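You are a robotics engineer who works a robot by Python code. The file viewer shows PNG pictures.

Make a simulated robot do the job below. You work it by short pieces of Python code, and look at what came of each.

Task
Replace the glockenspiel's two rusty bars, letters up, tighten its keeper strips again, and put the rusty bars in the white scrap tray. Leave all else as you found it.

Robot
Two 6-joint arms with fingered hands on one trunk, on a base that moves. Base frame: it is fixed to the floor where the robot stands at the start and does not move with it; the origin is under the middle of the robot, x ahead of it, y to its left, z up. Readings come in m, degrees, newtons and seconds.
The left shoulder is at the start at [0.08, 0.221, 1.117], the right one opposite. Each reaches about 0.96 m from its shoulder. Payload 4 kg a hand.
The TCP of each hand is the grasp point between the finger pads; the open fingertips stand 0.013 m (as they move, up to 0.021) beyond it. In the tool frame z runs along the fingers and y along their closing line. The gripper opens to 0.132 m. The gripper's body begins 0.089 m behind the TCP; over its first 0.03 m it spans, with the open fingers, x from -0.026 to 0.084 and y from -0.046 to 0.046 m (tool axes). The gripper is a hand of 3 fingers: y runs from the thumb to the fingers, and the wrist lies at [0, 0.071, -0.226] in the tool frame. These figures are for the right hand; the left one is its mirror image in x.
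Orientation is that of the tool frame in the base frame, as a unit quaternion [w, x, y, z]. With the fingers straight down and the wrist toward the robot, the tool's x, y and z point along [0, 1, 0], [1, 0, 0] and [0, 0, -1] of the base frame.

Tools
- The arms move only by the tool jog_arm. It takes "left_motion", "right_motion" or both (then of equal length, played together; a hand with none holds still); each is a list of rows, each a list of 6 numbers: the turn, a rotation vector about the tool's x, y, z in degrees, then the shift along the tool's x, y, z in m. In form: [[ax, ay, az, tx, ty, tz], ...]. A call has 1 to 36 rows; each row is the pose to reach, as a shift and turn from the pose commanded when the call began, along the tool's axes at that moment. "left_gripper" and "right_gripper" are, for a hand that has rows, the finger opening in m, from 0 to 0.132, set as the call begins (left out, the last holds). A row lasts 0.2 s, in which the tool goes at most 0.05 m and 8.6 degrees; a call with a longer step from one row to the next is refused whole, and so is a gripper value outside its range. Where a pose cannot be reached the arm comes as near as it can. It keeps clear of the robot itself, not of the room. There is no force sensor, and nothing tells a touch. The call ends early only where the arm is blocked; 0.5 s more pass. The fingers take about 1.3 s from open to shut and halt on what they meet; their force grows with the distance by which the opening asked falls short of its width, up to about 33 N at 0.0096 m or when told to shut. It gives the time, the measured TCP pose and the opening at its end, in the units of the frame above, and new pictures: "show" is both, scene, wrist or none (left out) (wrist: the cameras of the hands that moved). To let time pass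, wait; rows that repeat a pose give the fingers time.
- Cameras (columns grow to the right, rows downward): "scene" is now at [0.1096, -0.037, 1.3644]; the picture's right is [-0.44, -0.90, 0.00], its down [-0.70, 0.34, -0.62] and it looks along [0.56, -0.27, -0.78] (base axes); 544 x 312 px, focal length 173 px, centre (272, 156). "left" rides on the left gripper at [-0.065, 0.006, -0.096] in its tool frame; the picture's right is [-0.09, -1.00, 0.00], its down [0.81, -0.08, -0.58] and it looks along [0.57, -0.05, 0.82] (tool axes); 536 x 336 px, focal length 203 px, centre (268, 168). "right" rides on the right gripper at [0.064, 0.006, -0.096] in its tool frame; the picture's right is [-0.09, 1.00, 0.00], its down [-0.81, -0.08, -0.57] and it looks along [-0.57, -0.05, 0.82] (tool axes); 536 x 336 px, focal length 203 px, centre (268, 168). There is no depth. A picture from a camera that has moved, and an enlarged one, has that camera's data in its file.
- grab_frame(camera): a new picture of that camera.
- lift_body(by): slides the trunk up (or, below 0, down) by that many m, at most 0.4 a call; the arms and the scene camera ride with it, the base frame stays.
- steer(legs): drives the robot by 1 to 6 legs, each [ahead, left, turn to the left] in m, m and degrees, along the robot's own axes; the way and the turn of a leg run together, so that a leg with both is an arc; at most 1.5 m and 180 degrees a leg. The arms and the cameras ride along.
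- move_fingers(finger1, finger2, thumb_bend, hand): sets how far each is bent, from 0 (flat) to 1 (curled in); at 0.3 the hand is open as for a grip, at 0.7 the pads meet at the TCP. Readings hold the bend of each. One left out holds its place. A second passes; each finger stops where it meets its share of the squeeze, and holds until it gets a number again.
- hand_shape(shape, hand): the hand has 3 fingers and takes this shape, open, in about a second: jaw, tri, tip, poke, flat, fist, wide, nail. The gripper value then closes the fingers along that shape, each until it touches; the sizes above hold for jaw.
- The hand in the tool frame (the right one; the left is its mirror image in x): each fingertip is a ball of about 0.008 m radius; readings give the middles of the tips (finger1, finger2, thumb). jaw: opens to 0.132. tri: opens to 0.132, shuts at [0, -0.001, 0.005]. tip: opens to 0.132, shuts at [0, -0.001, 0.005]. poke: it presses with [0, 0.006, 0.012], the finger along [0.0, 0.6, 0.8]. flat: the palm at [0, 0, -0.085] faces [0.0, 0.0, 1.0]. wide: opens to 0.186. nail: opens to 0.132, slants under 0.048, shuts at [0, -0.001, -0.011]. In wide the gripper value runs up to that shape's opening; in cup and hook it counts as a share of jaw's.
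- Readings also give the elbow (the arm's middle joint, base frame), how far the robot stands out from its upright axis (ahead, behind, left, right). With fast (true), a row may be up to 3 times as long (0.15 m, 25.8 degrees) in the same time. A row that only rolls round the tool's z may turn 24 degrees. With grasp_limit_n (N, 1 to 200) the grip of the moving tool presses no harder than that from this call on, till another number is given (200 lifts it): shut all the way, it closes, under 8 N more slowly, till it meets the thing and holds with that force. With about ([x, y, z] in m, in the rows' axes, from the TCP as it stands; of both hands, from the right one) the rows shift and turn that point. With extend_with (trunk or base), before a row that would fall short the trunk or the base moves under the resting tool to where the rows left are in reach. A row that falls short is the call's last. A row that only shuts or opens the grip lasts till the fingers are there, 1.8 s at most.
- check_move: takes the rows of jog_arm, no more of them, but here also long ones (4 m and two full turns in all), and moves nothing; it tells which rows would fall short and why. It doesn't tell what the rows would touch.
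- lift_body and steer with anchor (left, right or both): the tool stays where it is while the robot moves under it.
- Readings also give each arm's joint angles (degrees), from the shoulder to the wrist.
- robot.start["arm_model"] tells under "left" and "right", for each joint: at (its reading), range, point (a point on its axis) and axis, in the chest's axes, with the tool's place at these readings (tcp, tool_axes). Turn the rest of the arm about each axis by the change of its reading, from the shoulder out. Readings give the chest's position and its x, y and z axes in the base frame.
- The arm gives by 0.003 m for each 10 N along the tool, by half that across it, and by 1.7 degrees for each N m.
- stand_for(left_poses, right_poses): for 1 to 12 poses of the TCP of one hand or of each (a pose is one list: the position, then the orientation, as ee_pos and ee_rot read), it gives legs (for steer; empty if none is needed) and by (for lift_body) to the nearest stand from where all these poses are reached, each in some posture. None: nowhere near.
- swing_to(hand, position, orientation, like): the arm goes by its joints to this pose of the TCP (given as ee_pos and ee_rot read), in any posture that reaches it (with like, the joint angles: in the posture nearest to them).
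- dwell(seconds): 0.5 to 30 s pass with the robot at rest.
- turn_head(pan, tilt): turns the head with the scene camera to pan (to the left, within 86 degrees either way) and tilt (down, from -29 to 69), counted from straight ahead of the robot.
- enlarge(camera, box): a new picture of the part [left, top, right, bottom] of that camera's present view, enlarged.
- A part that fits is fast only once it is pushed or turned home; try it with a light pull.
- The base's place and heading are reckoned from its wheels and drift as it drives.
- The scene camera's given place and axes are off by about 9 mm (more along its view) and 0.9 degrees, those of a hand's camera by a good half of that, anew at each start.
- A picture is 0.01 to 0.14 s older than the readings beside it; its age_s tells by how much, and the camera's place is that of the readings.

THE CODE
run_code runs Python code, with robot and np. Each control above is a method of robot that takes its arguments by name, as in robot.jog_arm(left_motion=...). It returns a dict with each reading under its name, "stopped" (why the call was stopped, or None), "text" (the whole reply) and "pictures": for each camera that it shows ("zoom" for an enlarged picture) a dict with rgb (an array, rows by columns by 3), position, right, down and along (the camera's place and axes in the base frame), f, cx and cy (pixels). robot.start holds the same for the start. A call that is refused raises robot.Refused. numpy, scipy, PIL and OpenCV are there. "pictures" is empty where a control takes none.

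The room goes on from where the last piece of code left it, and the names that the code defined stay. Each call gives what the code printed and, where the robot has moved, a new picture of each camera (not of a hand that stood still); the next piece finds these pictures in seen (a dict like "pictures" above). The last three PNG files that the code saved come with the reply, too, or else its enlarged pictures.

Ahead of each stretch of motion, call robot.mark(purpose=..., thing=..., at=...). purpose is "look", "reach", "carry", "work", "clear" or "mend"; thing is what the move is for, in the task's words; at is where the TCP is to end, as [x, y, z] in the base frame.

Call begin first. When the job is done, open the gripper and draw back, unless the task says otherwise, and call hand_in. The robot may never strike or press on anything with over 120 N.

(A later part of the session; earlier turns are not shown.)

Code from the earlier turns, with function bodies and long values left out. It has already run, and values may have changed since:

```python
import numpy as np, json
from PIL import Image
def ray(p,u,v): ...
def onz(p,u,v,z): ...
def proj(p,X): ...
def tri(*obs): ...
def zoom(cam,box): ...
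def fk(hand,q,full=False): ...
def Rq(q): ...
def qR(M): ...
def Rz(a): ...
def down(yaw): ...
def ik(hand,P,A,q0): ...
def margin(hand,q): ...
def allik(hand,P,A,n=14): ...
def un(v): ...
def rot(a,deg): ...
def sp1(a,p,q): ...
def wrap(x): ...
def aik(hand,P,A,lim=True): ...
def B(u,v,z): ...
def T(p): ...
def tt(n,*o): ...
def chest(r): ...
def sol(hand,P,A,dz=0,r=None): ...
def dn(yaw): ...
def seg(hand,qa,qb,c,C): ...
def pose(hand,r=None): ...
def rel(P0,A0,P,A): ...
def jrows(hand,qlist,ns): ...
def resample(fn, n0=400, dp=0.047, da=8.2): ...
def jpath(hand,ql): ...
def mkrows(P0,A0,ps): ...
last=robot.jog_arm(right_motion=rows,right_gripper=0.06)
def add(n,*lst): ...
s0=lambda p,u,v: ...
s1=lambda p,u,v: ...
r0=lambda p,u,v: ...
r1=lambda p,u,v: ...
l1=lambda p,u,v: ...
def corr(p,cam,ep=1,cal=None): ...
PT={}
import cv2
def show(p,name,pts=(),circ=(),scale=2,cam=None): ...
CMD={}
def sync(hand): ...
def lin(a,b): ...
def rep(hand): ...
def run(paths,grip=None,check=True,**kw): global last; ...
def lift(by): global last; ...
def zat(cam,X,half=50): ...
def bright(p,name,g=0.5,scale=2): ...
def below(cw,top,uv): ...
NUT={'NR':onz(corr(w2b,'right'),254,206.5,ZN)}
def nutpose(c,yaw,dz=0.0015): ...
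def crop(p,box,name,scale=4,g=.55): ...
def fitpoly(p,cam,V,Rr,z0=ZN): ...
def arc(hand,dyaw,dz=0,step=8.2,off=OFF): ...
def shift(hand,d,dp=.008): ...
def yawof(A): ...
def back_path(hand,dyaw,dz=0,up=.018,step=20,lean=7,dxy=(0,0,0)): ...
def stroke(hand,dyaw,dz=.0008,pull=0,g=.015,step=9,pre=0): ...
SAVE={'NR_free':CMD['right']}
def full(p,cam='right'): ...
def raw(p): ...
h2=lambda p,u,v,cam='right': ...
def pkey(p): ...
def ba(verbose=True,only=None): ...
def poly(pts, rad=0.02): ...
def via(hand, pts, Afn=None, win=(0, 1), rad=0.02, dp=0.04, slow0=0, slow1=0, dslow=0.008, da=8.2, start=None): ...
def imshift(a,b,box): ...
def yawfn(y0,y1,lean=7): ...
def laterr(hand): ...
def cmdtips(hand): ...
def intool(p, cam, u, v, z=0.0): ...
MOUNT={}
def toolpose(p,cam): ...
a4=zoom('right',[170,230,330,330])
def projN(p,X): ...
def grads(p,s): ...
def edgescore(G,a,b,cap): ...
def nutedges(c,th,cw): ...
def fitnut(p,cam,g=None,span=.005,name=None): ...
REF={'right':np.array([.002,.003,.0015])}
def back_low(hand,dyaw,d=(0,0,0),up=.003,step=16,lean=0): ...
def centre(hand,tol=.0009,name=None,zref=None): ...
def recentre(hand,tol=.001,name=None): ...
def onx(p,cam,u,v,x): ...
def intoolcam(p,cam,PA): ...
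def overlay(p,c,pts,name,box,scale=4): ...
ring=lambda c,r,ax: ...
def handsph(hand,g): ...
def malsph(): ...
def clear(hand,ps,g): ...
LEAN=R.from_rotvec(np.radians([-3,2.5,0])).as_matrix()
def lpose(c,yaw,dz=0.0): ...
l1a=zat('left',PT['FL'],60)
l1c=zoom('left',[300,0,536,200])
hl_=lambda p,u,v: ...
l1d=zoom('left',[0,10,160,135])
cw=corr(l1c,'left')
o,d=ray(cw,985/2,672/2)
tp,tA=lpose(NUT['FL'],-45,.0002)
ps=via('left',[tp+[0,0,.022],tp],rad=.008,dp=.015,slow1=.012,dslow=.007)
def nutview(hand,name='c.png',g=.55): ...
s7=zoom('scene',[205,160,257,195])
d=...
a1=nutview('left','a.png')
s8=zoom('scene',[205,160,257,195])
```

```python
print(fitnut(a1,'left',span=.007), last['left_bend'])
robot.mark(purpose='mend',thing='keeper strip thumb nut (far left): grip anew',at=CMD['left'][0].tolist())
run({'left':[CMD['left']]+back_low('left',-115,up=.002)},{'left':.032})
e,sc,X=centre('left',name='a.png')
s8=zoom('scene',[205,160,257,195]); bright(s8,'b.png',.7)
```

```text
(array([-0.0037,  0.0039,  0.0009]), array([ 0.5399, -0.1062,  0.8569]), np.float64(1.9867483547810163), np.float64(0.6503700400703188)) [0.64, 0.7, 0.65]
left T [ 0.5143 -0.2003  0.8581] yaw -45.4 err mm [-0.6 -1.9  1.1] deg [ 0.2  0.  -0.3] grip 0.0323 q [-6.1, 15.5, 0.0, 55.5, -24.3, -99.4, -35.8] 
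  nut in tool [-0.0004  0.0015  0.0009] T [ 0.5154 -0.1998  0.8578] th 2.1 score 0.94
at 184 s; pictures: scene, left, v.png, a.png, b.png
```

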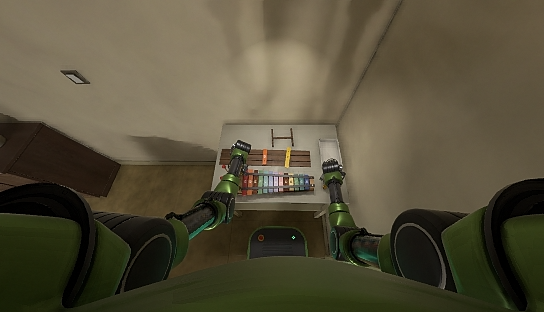

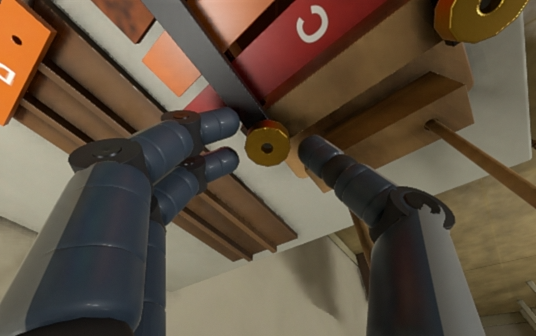

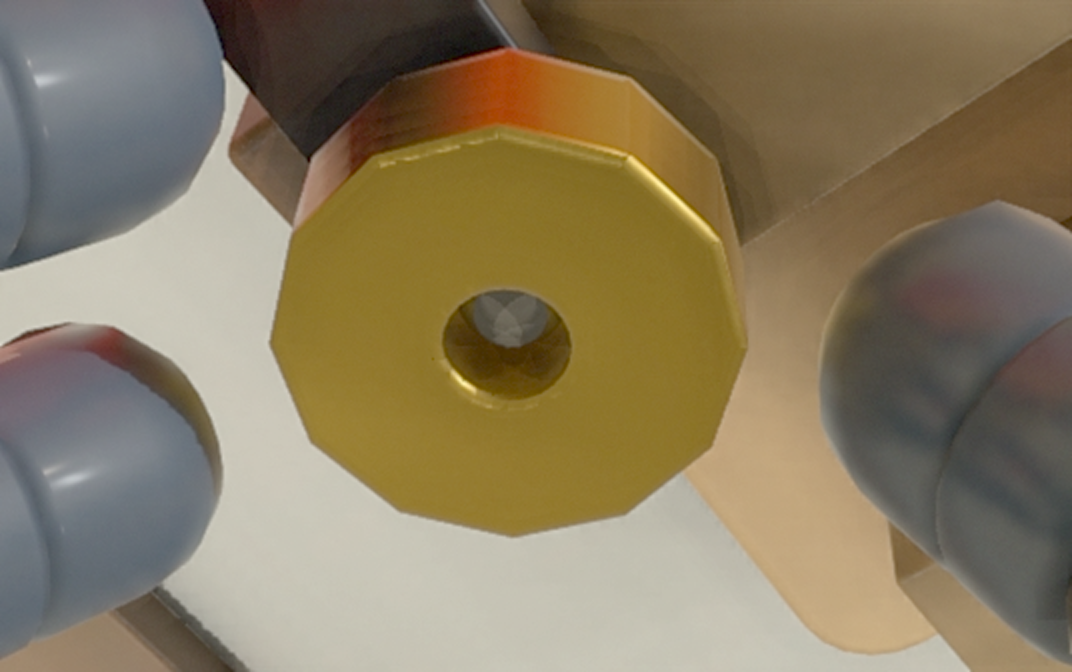

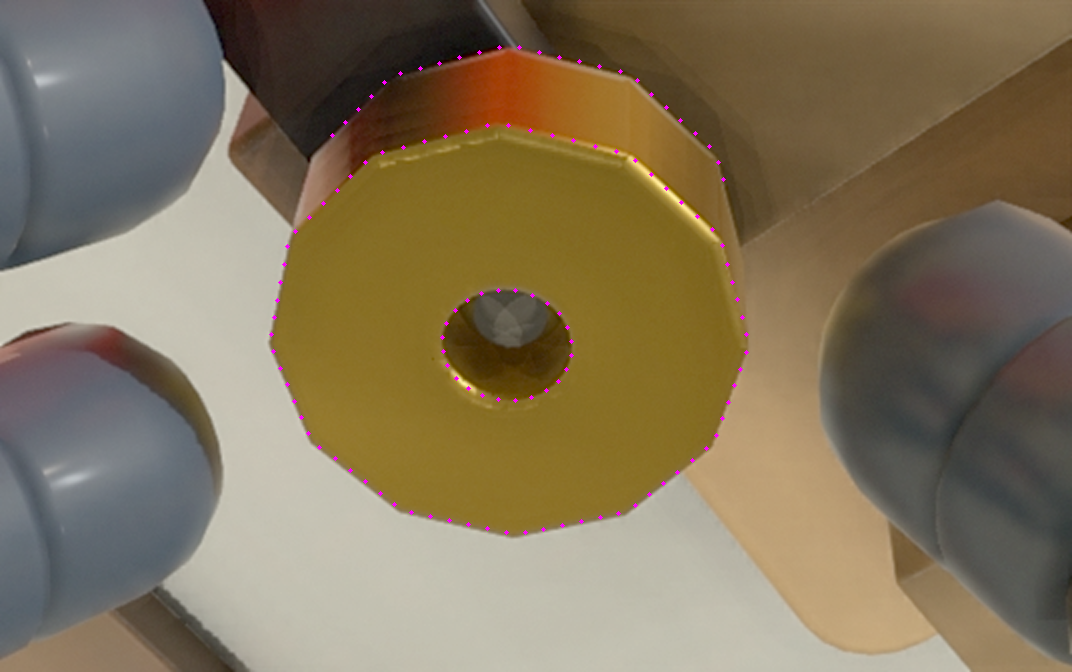

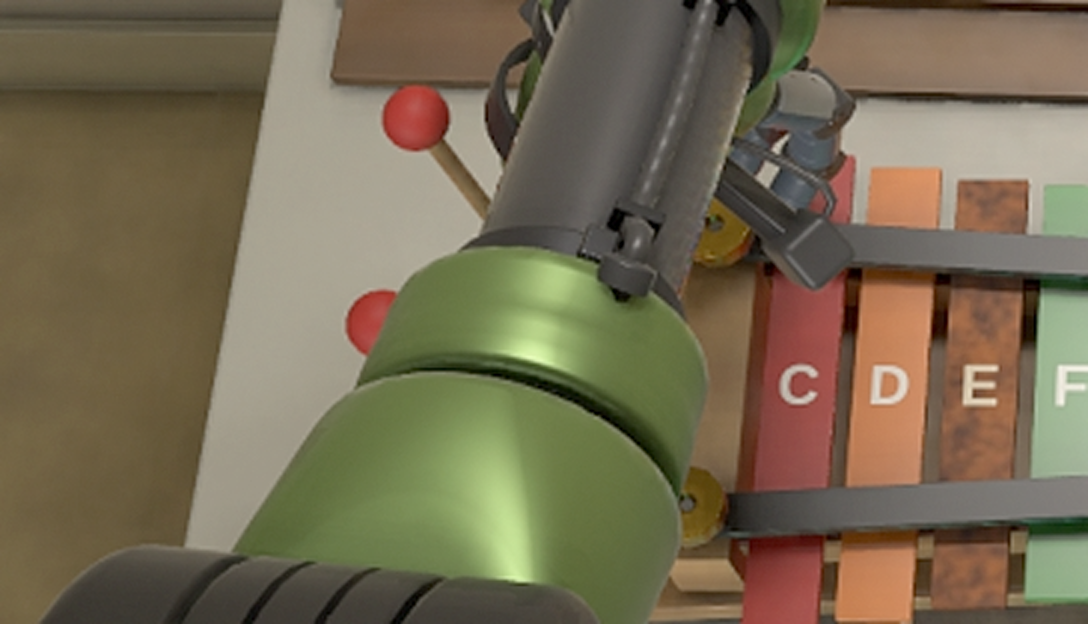

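```python
def lback(dyaw,d=(0,0,0)): return back_low('left',dyaw,d,up=.0015,step=17)
def sym(hand):
    t=last[hand+'_fingertips']; return t[0][1]-t[1][1]
robot.mark(purpose='work',thing='keeper strip thumb nut (far left): unscrew',at=CMD['left'][0].tolist())
TOT=84
for k in range(4):
    if k: 
        run({'left':lback(-118)},{'left':.031}); recentre('left',tol=.0012)
    assert clear('left',arc('left',118),.03).min()>.006
    stroke('left',118,dz=.0003,g=.016,step=8.5); TOT+=118
    if abs(sym('left'))>.005: print('lopsided'); break
a1=nutview('left','a.png'); print(TOT)
```

```text
left T [ 0.5082 -0.2006  0.8587] yaw 72.2 err mm [-7.6  1.1  1.4] deg [ 0.   1.1 -0.7] grip 0.0187 q [6.6, 14.3, 0.0, 57.0, 32.0, -91.2, 62.1] 
[[-0.0124, 0.0173, 0.0055], [0.0116, 0.0101, 0.0027], [0.0001, -0.0179, 0.0028]]
lopsided
202
at 188 s; pictures: scene, left, a.png
```

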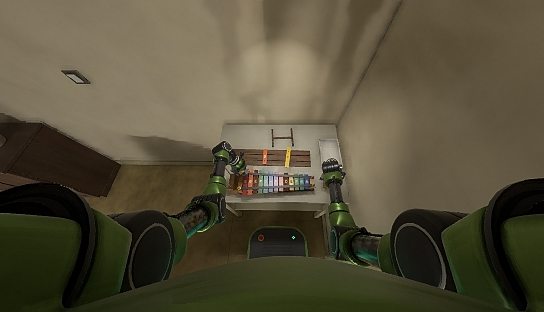

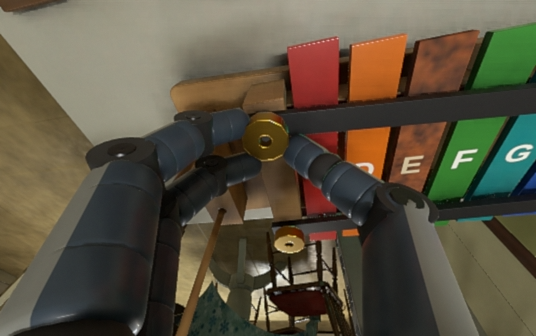

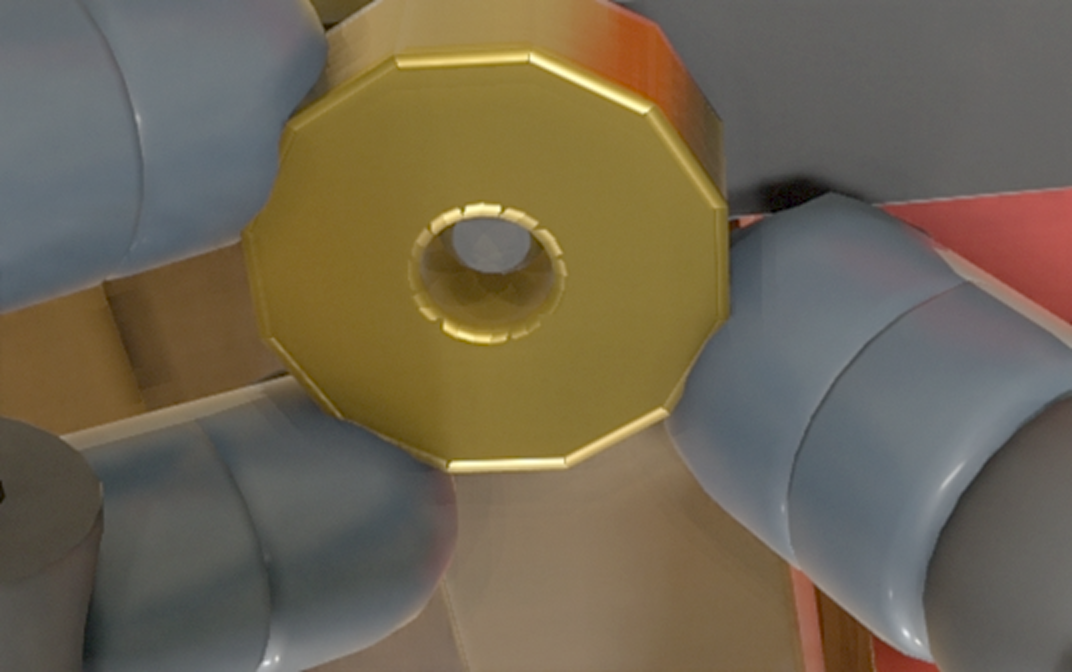

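```python
print(fitnut(a1,'left',span=.007))
run({'left':[CMD['left']]},{'left':.031})
e,sc,X=centre('left',name='a.png'); print(last['left_fingertips'],cmdtips('left'))
s8=zoom('scene',[215,160,255,190]); bright(s8,'b.png',.7)
```

```text
(array([-0.0041,  0.003 ,  0.0015]), array([ 0.5387, -0.1066,  0.855 ]), np.float64(19.30091409446227), np.float64(0.70091223154618))
left T [ 0.5127 -0.2015  0.8571] yaw 72.6 err mm [-3.1  0.2 -0.2] deg [ 0.2  0.7 -0.3] grip 0.0323 q [6.7, 14.2, 0.0, 57.1, 32.2, -90.7, 62.1] 
  nut in tool [-0.0028  0.0026 -0.0007] T [ 0.5149 -0.1999  0.8567] th 18.4 score 0.90
[[-0.0114, 0.024, 0.0049], [0.0116, 0.0217, 0.0054], [-0.0014, -0.0262, 0.004]] [[ 0.1 -0.2 -0.9]
 [-0.7  0.2  0.5]
 [-2.1 -0.5 -0. ]]
at 190 s; pictures: scene, left, v.png, a.png, b.png
```

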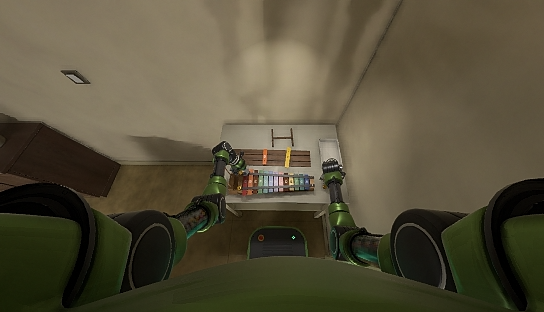

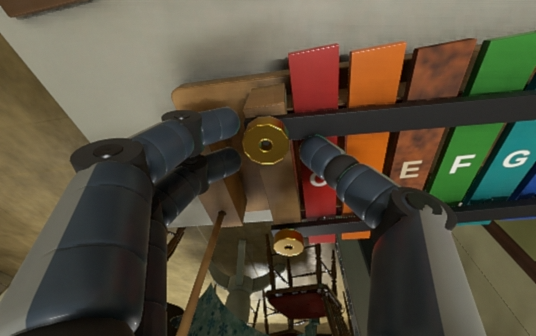

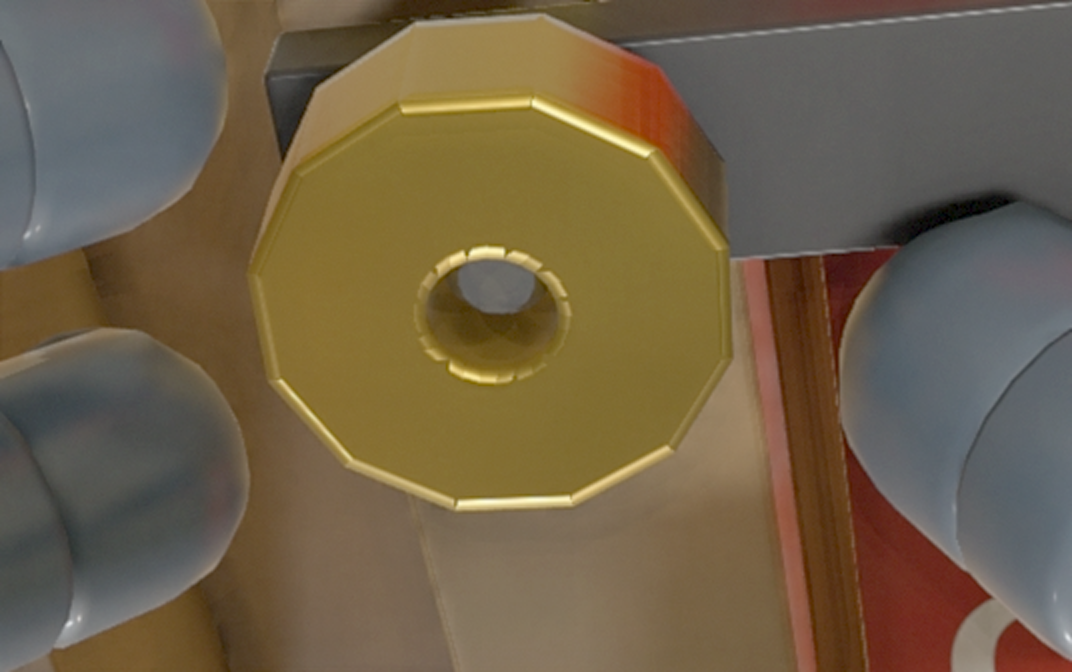

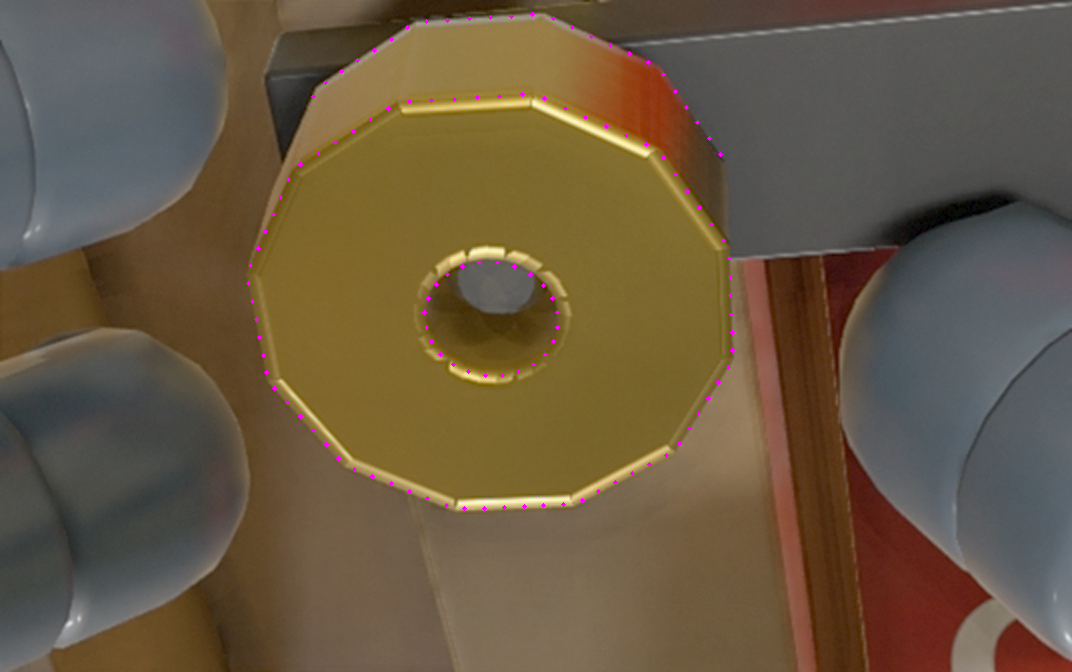

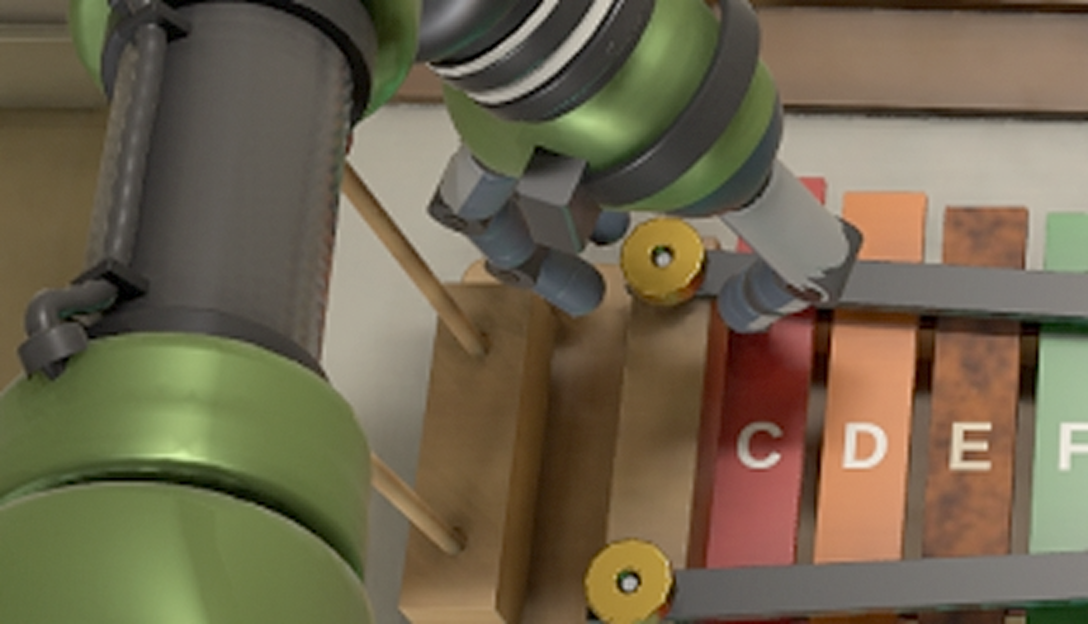

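```python
sA=zoom('scene',[208,150,252,185])
run({'left':arc('left',-25,0,12.5)})
sB=zoom('scene',[208,150,252,185])
e,sc,X=centre('left',name='a.png'); print(last['left_fingertips'])
Image.fromarray(cv2.resize((255*(np.vstack([sA['rgb'],sB['rgb']])/255.)**.7).astype(np.uint8),None,fx=2,fy=2,interpolation=cv2.INTER_CUBIC)).save('b.png')
print([proj(corr(sB,'scene'),x)*2+[0,624] for x in (PT['mal1'],np.r_[PT['mal1'][:2],.825],np.r_[PT['mal1'][:2],.92])])
```

```text
left T [ 0.514  -0.2012  0.8574] yaw 47.7 err mm [-1.1  0.1  0.1] deg [ 0.1 -0.2 -0.2] grip 0.0297 q [4.3, 17.5, 0.0, 52.6, 23.2, -98.8, 42.2] 
  nut in tool [ 0.0008  0.0028 -0.0004] T [ 0.5153 -0.2008  0.8572] th 19.0 score 0.87
[[-0.0114, 0.024, 0.0049], [0.0125, 0.0228, 0.0044], [0.0, -0.0254, 0.0039]]
[array([438.4754, 921.4661]), array([ 566.9833, 1114.1706]), array([ 498.4876, 1011.4577])]
at 191 s; pictures: scene, left, v.png, a.png, b.png
```

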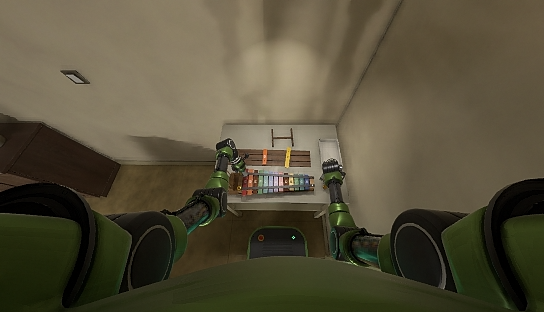

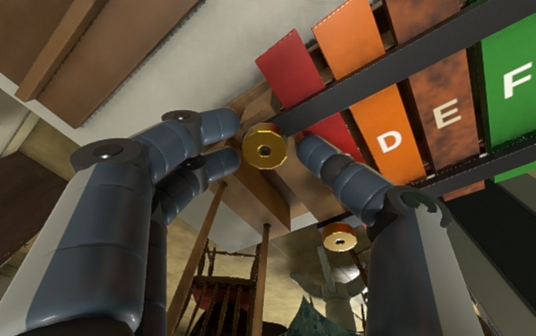

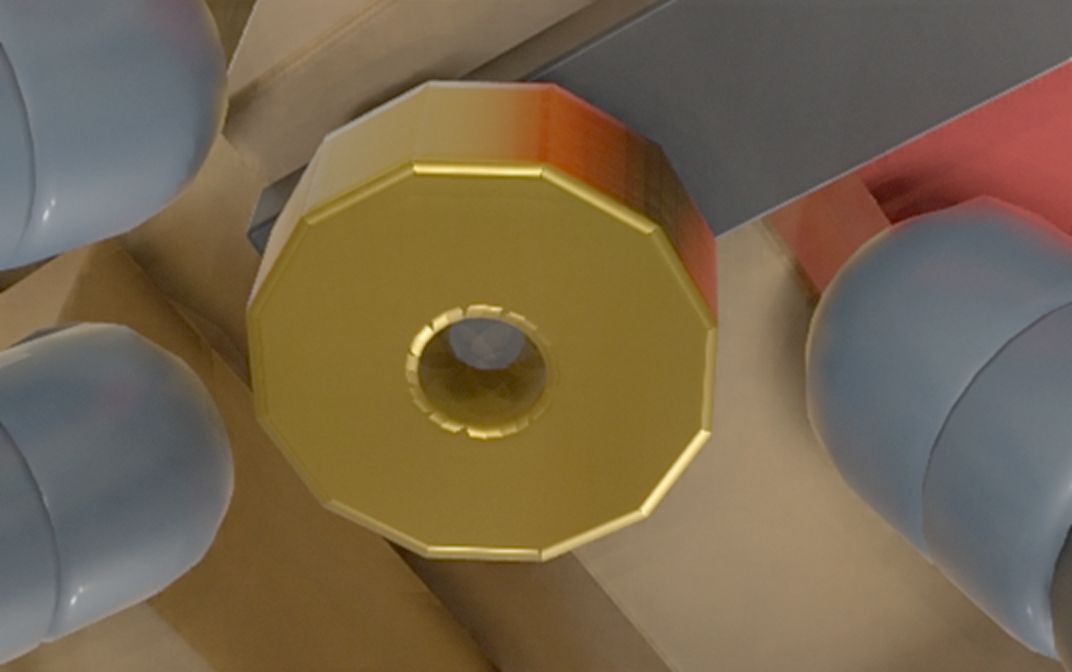

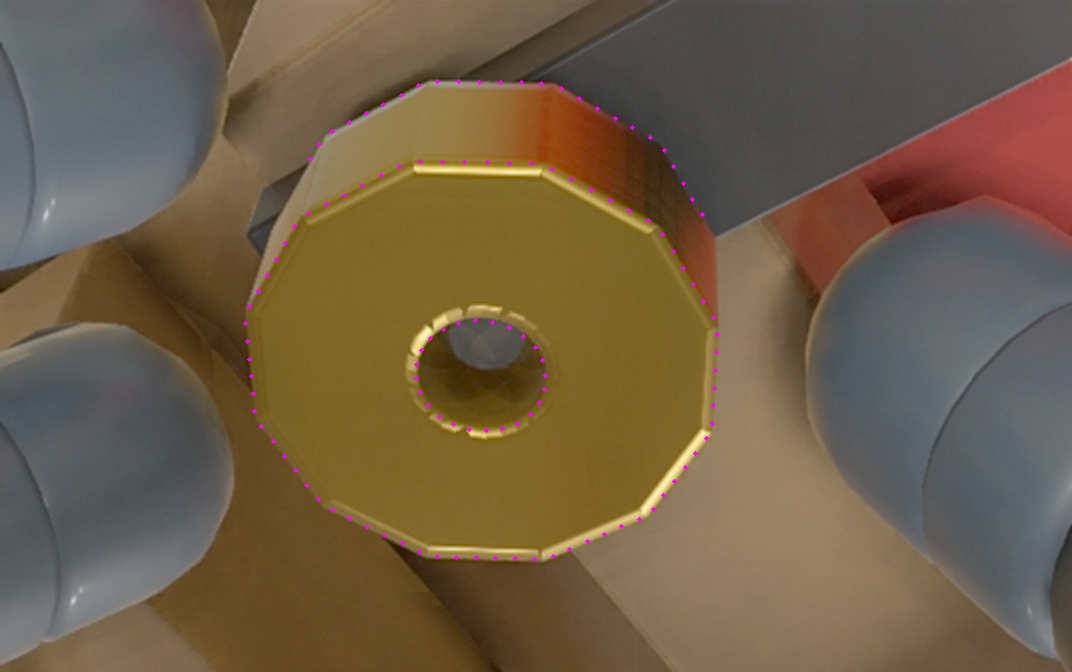

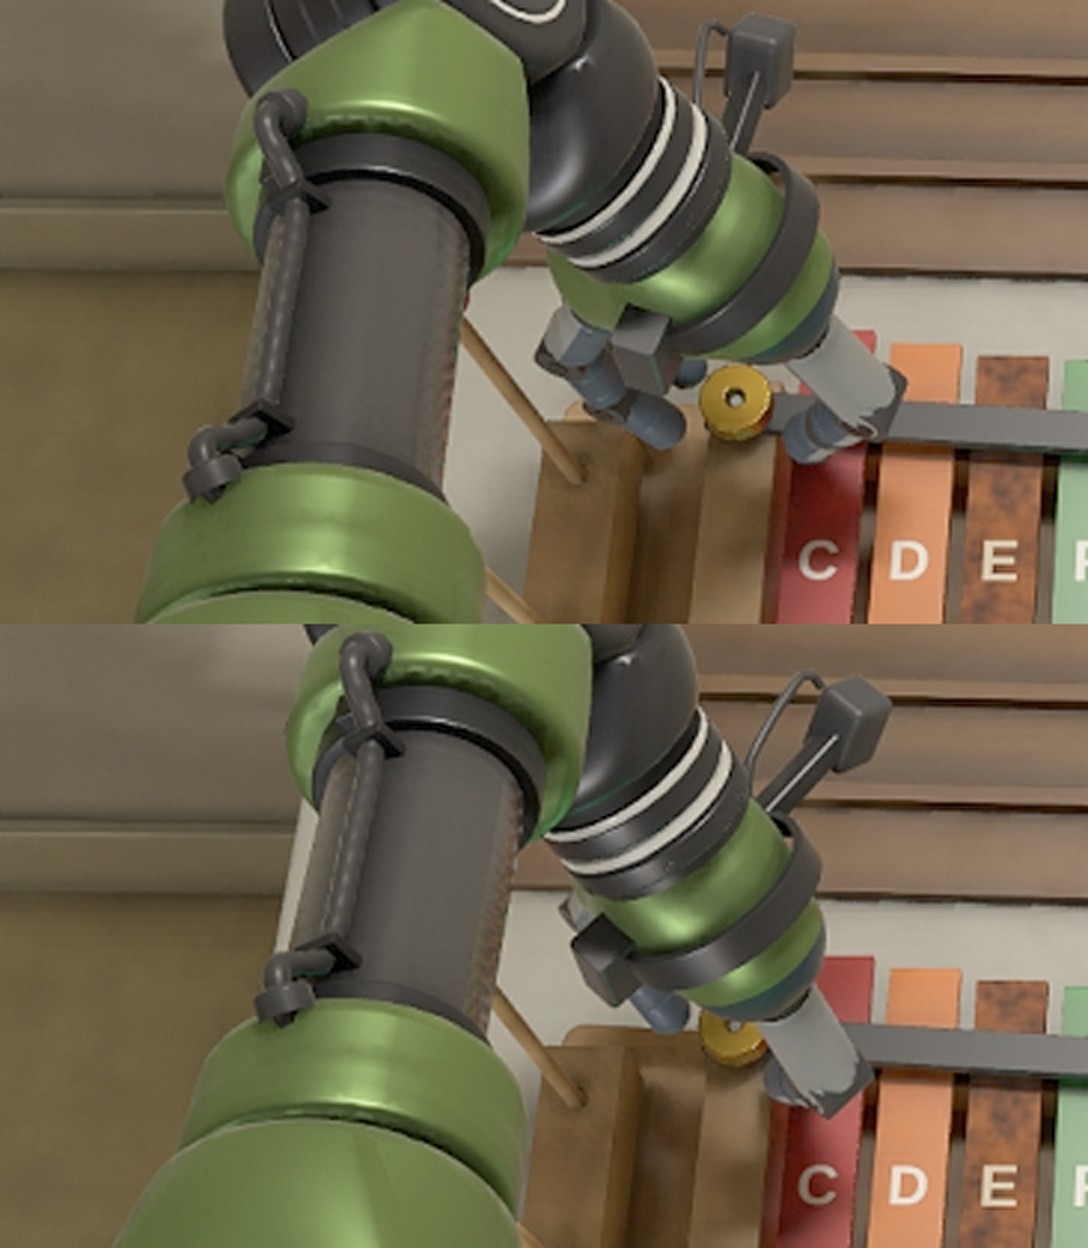

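```python
REF['left']=np.array([0,.0022,.0028])
robot.mark(purpose='work',thing='keeper strip thumb nut (far left): unscrew',at=(CMD['left'][0]+[0,0,.003]).tolist())
run({'left':back_low('left',-93,(0,0,.0028),up=0,step=17)[1:]})
recentre('left',tol=.0012)
stroke('left',118,dz=.0003,g=.016,step=8.5); TOT+=118
a1=nutview('left','a.png'); print(TOT,fitnut(a1,'left'))
```

```text
left T [ 0.5138 -0.1987  0.8593] yaw -45.2 err mm [-1.2 -0.4 -0.8] deg [-0.1 -0.  -0.2] grip 0.0297 q [-6.1, 15.3, 0.0, 56.1, -24.3, -99.7, -36.0] 
  nut in tool [-0.0001  0.0024  0.0023] T [ 0.5157 -0.2005  0.858 ] th 18.6 score 0.96
left T [ 0.5155 -0.2024  0.8608] yaw 72.9 err mm [-0.3 -0.7  0.4] deg [-0.1 -0.   0. ] grip 0.0178 q [6.7, 13.9, 0.0, 58.3, 32.6, -90.7, 62.2] 
[[-0.0121, 0.0163, 0.0055], [0.013, 0.0149, 0.004], [0.0004, -0.017, 0.0051]]
320 (array([0.0008, 0.0027, 0.0026]), array([ 0.5411, -0.1079,  0.858 ]), np.float64(14.521812251882986), np.float64(0.7042336597560502))
at 197 s; pictures: scene, left, v.png, a.png
```

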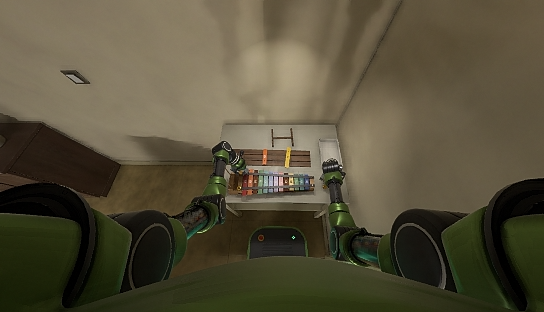

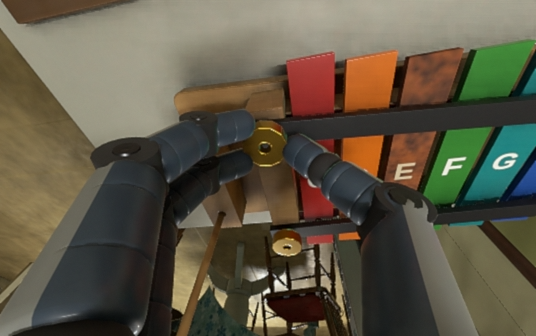

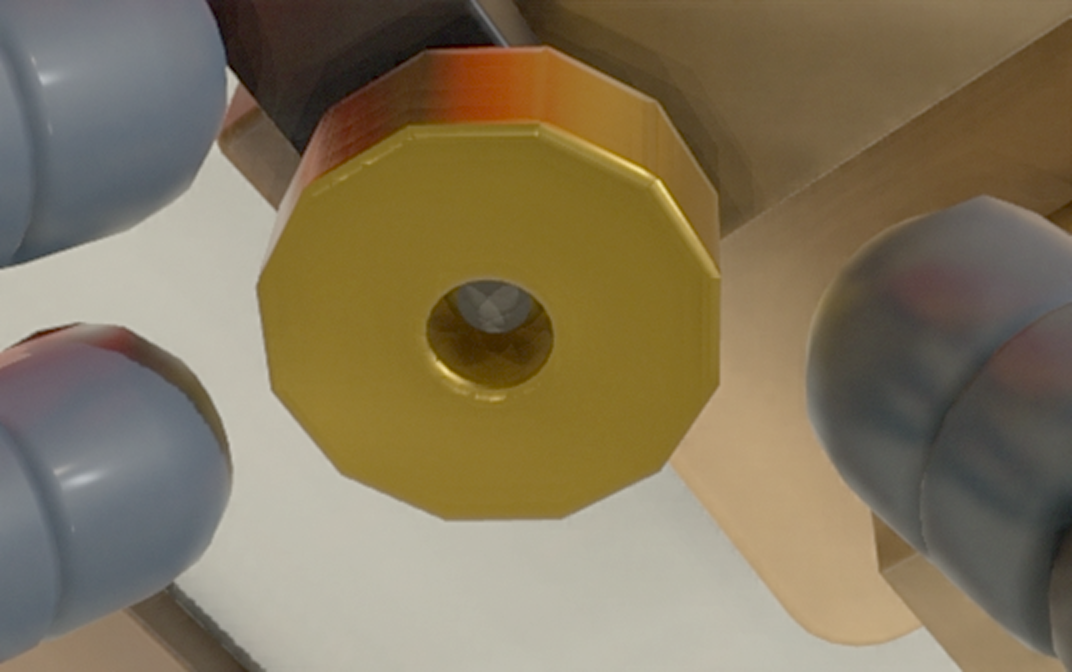

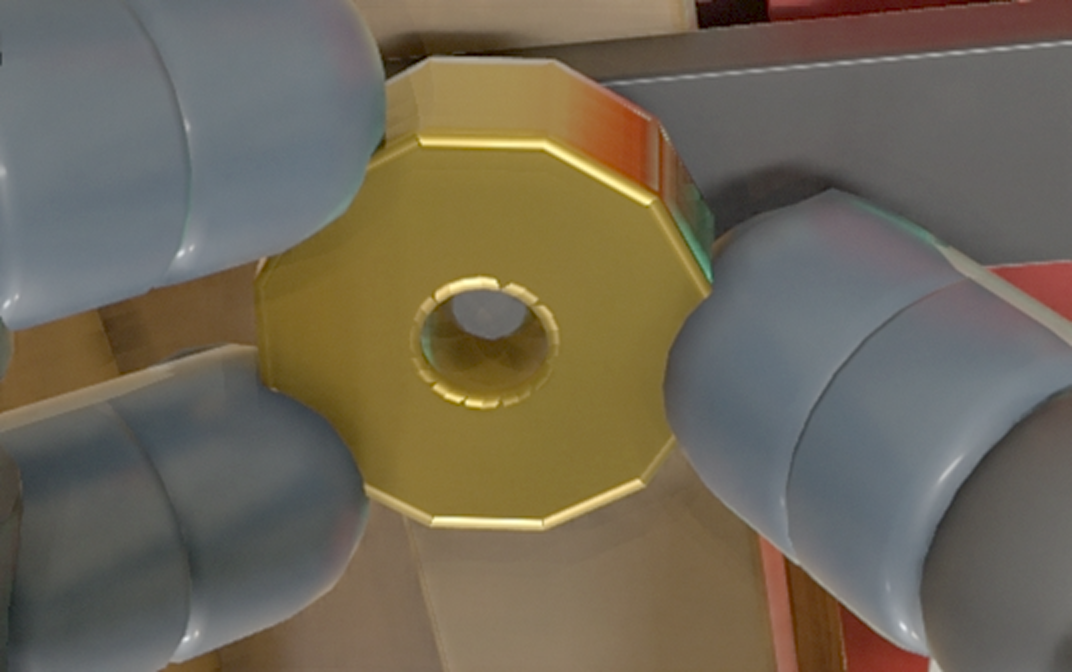

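```python
TOT=307; REF['left']=np.array([.0003,.0024,.002])
for k in range(8):
    run({'left':lback(-118)},{'left':.031}); recentre('left',tol=.0013)
    assert clear('left',arc('left',118),.03).min()>.006
    stroke('left',118,dz=.00025,g=.016,step=8.5); TOT+=116
    if abs(sym('left'))>.005: print('lopsided'); break
a1=nutview('left','a.png'); print(TOT)
```

```text
left T [ 0.5123 -0.1989  0.8611] yaw -45.2 err mm [-2.6 -0.5  0.7] deg [ 0.3 -0.  -0.2] grip 0.03 q [-6.2, 15.1, 0.0, 56.6, -24.4, -100.0, -36.0] 
  nut in tool [0.0003 0.0025 0.0032] T [ 0.5167 -0.2008  0.8565] th 14.0 score 0.96
left T [ 0.5135 -0.201   0.8604] yaw 73.3 err mm [-2.3  0.7 -0.2] deg [0.2 0.1 0.3] grip 0.0192 q [6.7, 13.7, 0.0, 58.5, 32.6, -90.7, 62.6] 
[[-0.0119, 0.0158, 0.0049], [0.0113, 0.0147, 0.0038], [-0.0001, -0.0171, 0.0028]]
left T [ 0.5145 -0.1989  0.8613] yaw -45.4 err mm [-0.5 -0.5  0.7] deg [ 0.   0.1 -0.3] grip 0.0312 q [-6.1, 15.1, 0.0, 56.7, -24.3, -99.9, -36.3] 
  nut in tool [0.0002 0.002  0.003 ] T [ 0.5154 -0.2006  0.8585] th 14.1 score 0.96
left T [ 0.5151 -0.2011  0.8615] yaw 72.9 err mm [-0.7  0.6  0.6] deg [ 0.1 -0.   0. ] grip 0.0183 q [6.7, 13.6, 0.0, 58.8, 32.6, -90.8, 62.3] 
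[[-0.0124, 0.0146, 0.0039], [0.0124, 0.014, 0.0051], [0.0002, -0.0173, 0.0031]]
left T [ 0.5148 -0.1987  0.8615] yaw -45.4 err mm [-0.2 -0.3  0.6] deg [ 0.2  0.  -0.3] grip 0.0311 q [-6.1, 15.1, 0.0, 56.7, -24.4, -100.0, -36.2] 
  nut in tool [-0.0002  0.0021  0.0028] T [ 0.5171 -0.2007  0.8599] th 6.2 score 0.95
left T [ 0.5148 -0.2018  0.8613] yaw 72.8 err mm [-1.  -0.1  0.2] deg [-0.2  0.2 -0.1] grip 0.0196 q [6.7, 13.9, 0.0, 58.5, 32.6, -91.1, 62.3] 
[[-0.0116, 0.0158, 0.0048], [0.0119, 0.0148, 0.0037], [0.0005, -0.0168, 0.0029]]
left T [ 0.5128 -0.1981  0.8609] yaw -45.4 err mm [-2.2  0.3 -0.2] deg [-0.2 -0.1 -0.3] grip 0.0321 q [-5.9, 15.0, 0.0, 56.9, -24.3, -99.8, -36.5] 
  nut in tool [0.0002 0.0031 0.0026] T [ 0.5169 -0.201   0.8584] th 3.0 score 0.95
left T [ 0.5151 -0.2018  0.8601] yaw 72.8 err mm [-0.7 -0.1 -1.3] deg [ 0.2 -0.1 -0.1] grip 0.0201 q [6.7, 13.7, 0.0, 58.7, 32.5, -90.9, 62.2] 
[[-0.0123, 0.015, 0.0041], [0.0112, 0.0144, 0.0038], [-0.0001, -0.0168, 0.003]]
left T [ 0.5125 -0.1989  0.8615] yaw -45.1 err mm [-2.4 -0.5  0.1] deg [-0.1  0.2 -0.1] grip 0.0311 q [-6.1, 15.1, 0.0, 56.8, -24.2, -100.2, -36.2] 
  nut in tool [0.0008 0.0029 0.003 ] T [ 0.5159 -0.1996  0.8584] th 22.8 score 0.96
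left T [ 0.5148 -0.2025  0.8621] yaw 72.7 err mm [-1.  -0.8  0.5] deg [ 0.3  0.3 -0.2] grip 0.0176 q [6.5, 13.8, 0.0, 58.7, 32.4, -91.0, 62.6] 
[[-0.0113, 0.0164, 0.004], [0.0127, 0.0148, 0.0043], [-0.0002, -0.0158, 0.0026]]
left T [ 0.5144 -0.1995  0.8626] yaw -45.2 err mm [-0.6 -1.1  1. ] deg [-0.   0.1 -0.2] grip 0.0315 q [-6.1, 15.0, 0.0, 57.1, -24.3, -100.3, -36.3] 
  nut in tool [0.0005 0.0028 0.0034] T [ 0.518  -0.2006  0.8597] th 21.9 score 0.96
left T [ 0.5159 -0.2023  0.8608] yaw 72.7 err mm [ 0.1 -0.6 -1.1] deg [ 0.1  0.1 -0.2] grip 0.0199 q [6.6, 13.8, 0.0, 58.7, 32.4, -91.1, 62.5] 
[[-0.0123, 0.015, 0.004], [0.0118, 0.0158, 0.0038], [0.0002, -0.0155, 0.0034]]
left T [ 0.5139 -0.1981  0.8624] yaw -45.1 err mm [-1.1  0.2  0.5] deg [ 0.2 -0.1 -0.1] grip 0.0301 q [-6.1, 14.9, 0.0, 57.2, -24.3, -100.3, -36.1] 
  nut in tool [0.0003 0.0027 0.0025] T [ 0.5167 -0.1995  0.8596] th 9.6 score 0.96
left T [ 0.514  -0.2028  0.8635] yaw 72.7 err mm [-1.8 -1.1  1.4] deg [ 0.1 -0.  -0.2] grip 0.0167 q [6.7, 13.7, 0.0, 59.0, 32.6, -91.3, 62.5] 
[[-0.0119, 0.0158, 0.0052], [0.0115, 0.0163, 0.0046], [0.0009, -0.0158, 0.0039]]
left T [ 0.514  -0.1993  0.8626] yaw -45.2 err mm [-1.  -0.9  0.5] deg [-0.1 -0.1 -0.2] grip 0.0316 q [-5.9, 14.9, 0.0, 57.3, -24.2, -100.2, -36.5] 
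  nut in tool [0.0005 0.003  0.0027] T [ 0.516  -0.1998  0.8593] th 6.9 score 0.95
left T [ 0.5146 -0.204   0.8626] yaw 72.7 err mm [-1.2 -2.3  0.2] deg [ 0.2 -0.  -0.2] grip 0.0185 q [6.5, 13.5, 0.0, 59.2, 32.4, -91.3, 62.6] 
[[-0.0112, 0.0157, 0.0054], [0.0121, 0.0162, 0.0051], [-0.0005, -0.0162, 0.0023]]
1235
at 253 s; pictures: scene, v.png, a.png
```

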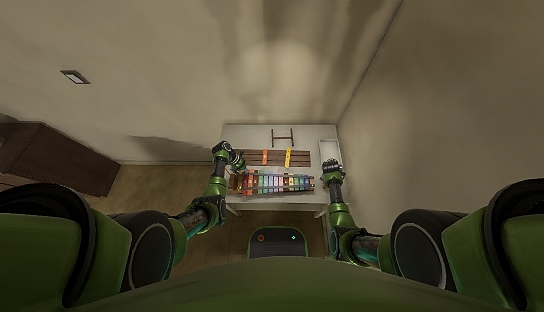

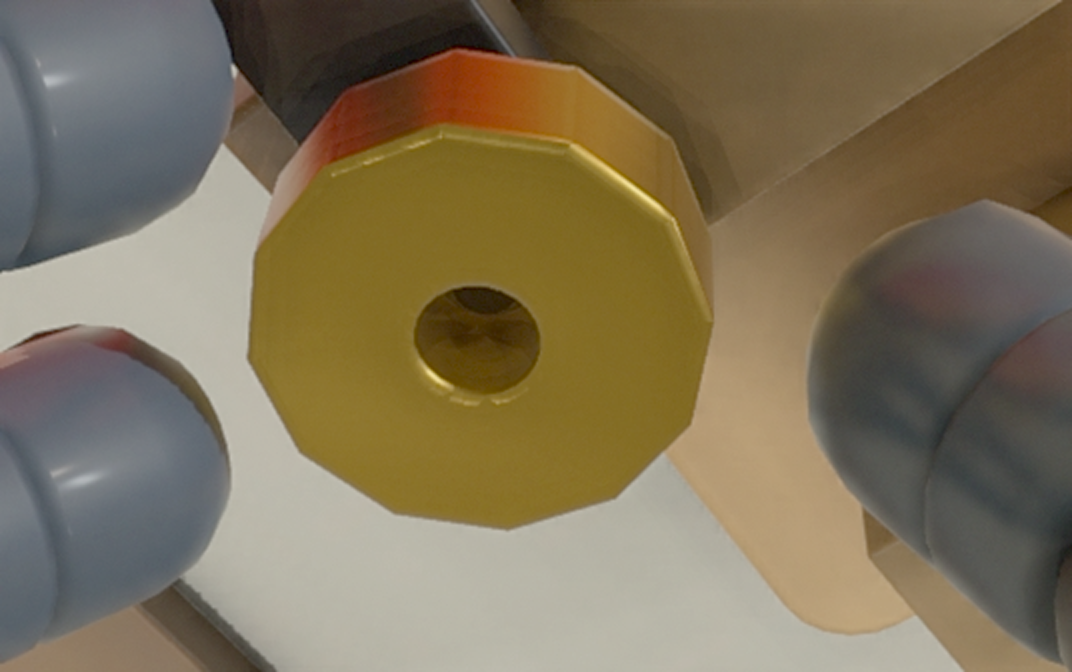

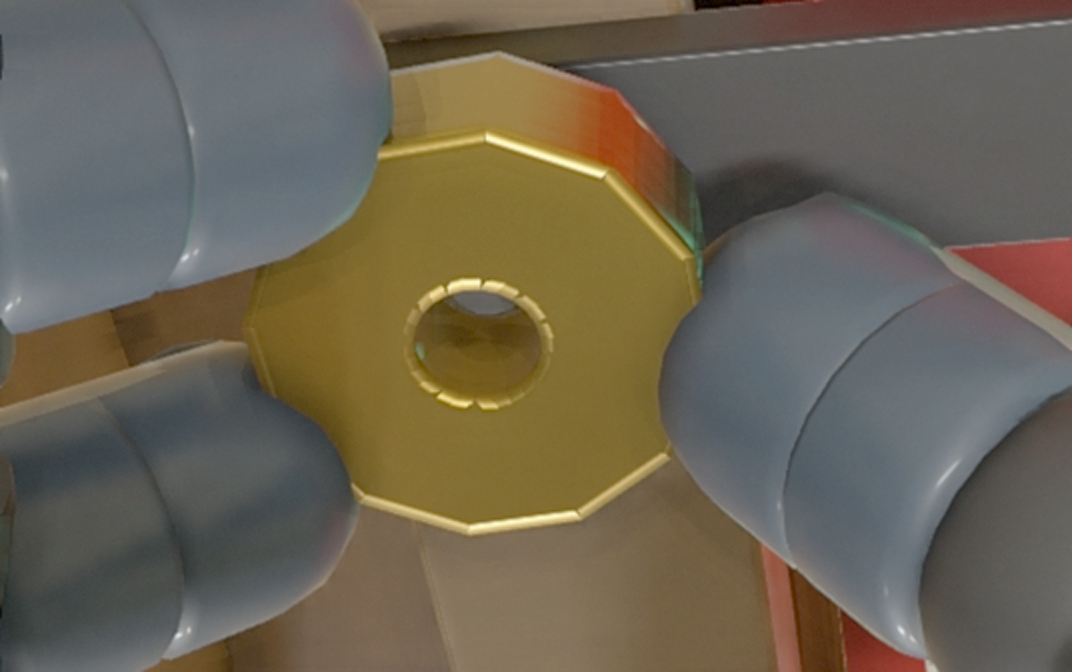

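```python
REF['left']=np.array([.0003,.0024,.001])
run({'left':lback(-118,(0,0,-.0014))},{'left':.031}); recentre('left',tol=.0013)
stroke('left',118,dz=.0003,g=.016,step=8.5); TOT+=114
run({'left':lback(-118)},{'left':.031}); recentre('left',tol=.0013)
stroke('left',118,dz=.0003,g=.015,step=8.5,pull=.0025); TOT+=114
a1=nutview('left','a.png'); print(TOT)
```

```text
left T [ 0.5144 -0.1978  0.8609] yaw -45.4 err mm [-0.6  0.6 -0.1] deg [ 0.1 -0.  -0.3] grip 0.0328 q [-6.1, 15.0, 0.0, 57.1, -24.4, -100.1, -36.4] 
  nut in tool [0.0002 0.003  0.0021] T [ 0.5169 -0.2008  0.8594] th 24.9 score 0.94
left T [ 0.5142 -0.2022  0.8619] yaw 72.8 err mm [-1.6 -0.5  0.6] deg [ 0.  -0.4 -0.1] grip 0.0196 q [6.7, 13.5, 0.0, 59.1, 32.6, -90.9, 62.2] 
[[-0.012, 0.0158, 0.0041], [0.0125, 0.0151, 0.0046], [-0.0001, -0.0159, 0.0037]]
left T [ 0.5136 -0.199   0.8623] yaw -45.1 err mm [-1.3 -0.6  1. ] deg [-0.  -0.2 -0.1] grip 0.0306 q [-6.0, 14.8, 0.0, 57.4, -24.2, -100.3, -36.2] 
  nut in tool [0.0005 0.0031 0.0014] T [ 0.5165 -0.2002  0.8615] th 23.7 score 0.95
left T [ 0.5142 -0.202   0.8645] yaw 72.8 err mm [-1.6 -0.3  0.4] deg [ 0.3  0.1 -0.1] grip 0.0194 q [6.6, 13.4, 0.0, 59.9, 32.4, -91.6, 62.9] 
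[[-0.0115, 0.015, 0.0037], [0.0112, 0.016, 0.004], [0.0002, -0.0161, 0.0028]]
1463
at 268 s; pictures: scene, v.png, a.png
```

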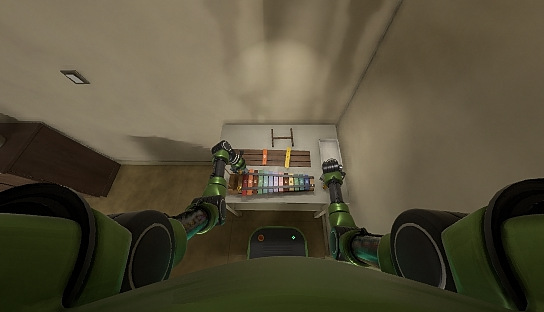

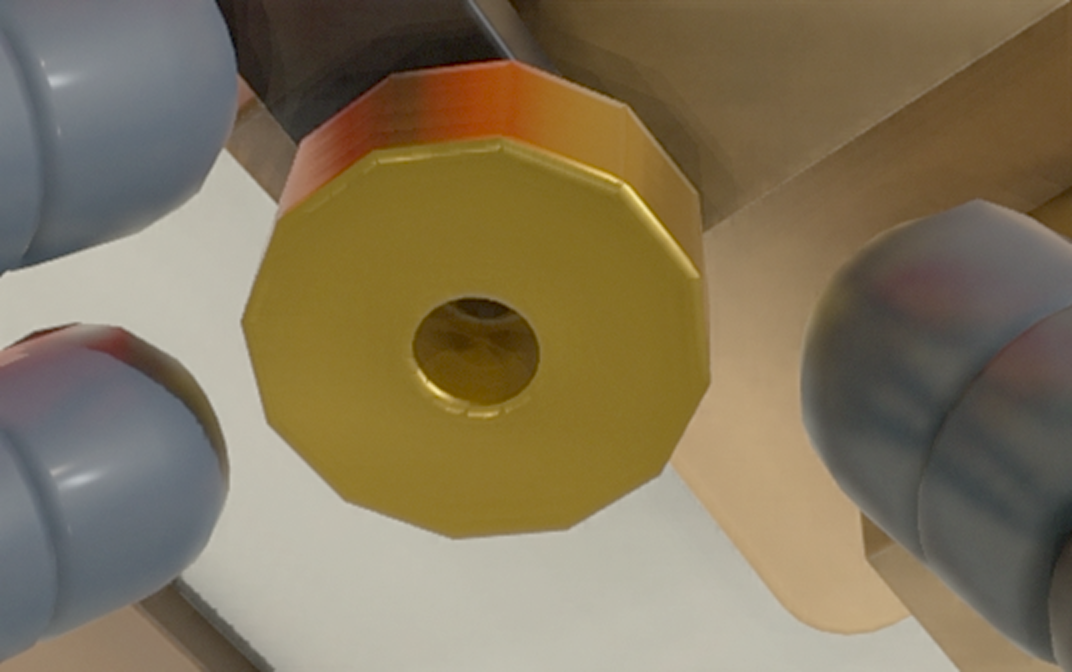

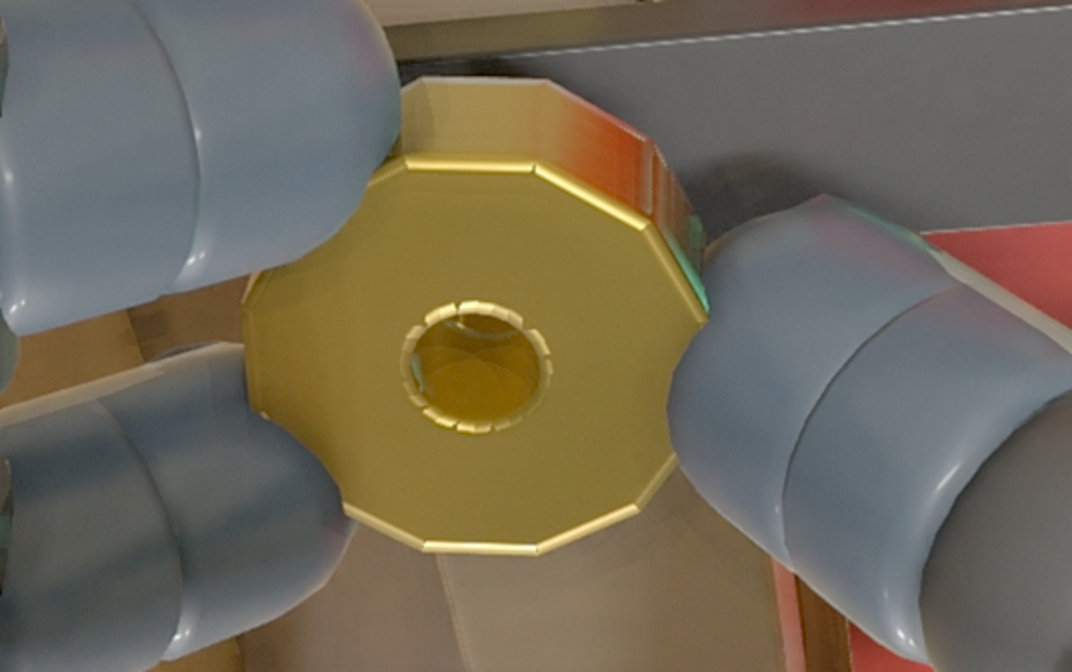

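```python
SAVE['FL_free']=CMD['left']
def lyaw(y0,y1): return lambda s:dn(y0+(y1-y0)*s)@LEAN
P,A=CMD['left']; y0=yawof(A@LEAN.T); print(y0)
pk,pA=lpose(B(.475,-.047,.7935),135)
top=P+[0,0,.026]
ps2=via('left',[B(.585,-.195,.892),B(.595,-.12,.892),B(.545,-.045,.88),np.r_[pk[:2],.86],pk],lyaw(y0,135),win=(.1,.7),rad=.04,dp=.035,slow0=.002,slow1=.008,dslow=.005,start=(top,A))
ps1=shift('left',[0,0,.026],.005)
print((clear('left',ps1+ps2,.018)*1000).round(),clear('left',[(pk,pA),(pk+[0,0,.05],pA)],.034))
print(robot.check_move(left_motion=mkrows(P,A,ps1+ps2))['text'],len(ps1+ps2))
robot.mark(purpose='carry',thing='keeper strip thumb nut (far left)',at=pk.tolist())
run({'left':ps1[:1]}); assert pose('left')[0][2]-CMD['left'][0][2]>-.002
run({'left':ps1[1:]})
l2=zoom('left',[190,70,350,185]); bright(l2,'a.png',.6)
```

```text
73.00000000000004
[14. 14. 15. 14. 14. 14. 18. 28. 43. 49. 46. 42. 39. 37. 41. 42. 41. 41. 42. 42. 42. 42.] [0.0398 0.0398]
every row is in reach
left fingertips at the last pose, as now bent (base frame): [[0.471, 0.053, 0.79], [0.456, 0.034, 0.791], [0.489, 0.025, 0.79]] 22
left T [ 0.5139 -0.2015  0.8695] yaw 72.8 err mm [-1.9  0.2  1.1] deg [ 0.3  0.1 -0.1] grip 0.0185 q [6.6, 13.0, 0.0, 61.1, 32.4, -92.3, 63.4] 
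left T [ 0.5141 -0.2021  0.8911] yaw 72.8 err mm [-1.7 -0.4  1. ] deg [ 0.2  0.1 -0.1] grip 0.0187 q [6.6, 11.5, 0.0, 66.9, 32.5, -96.0, 65.7]
at 270 s; pictures: scene, left, a.png
```

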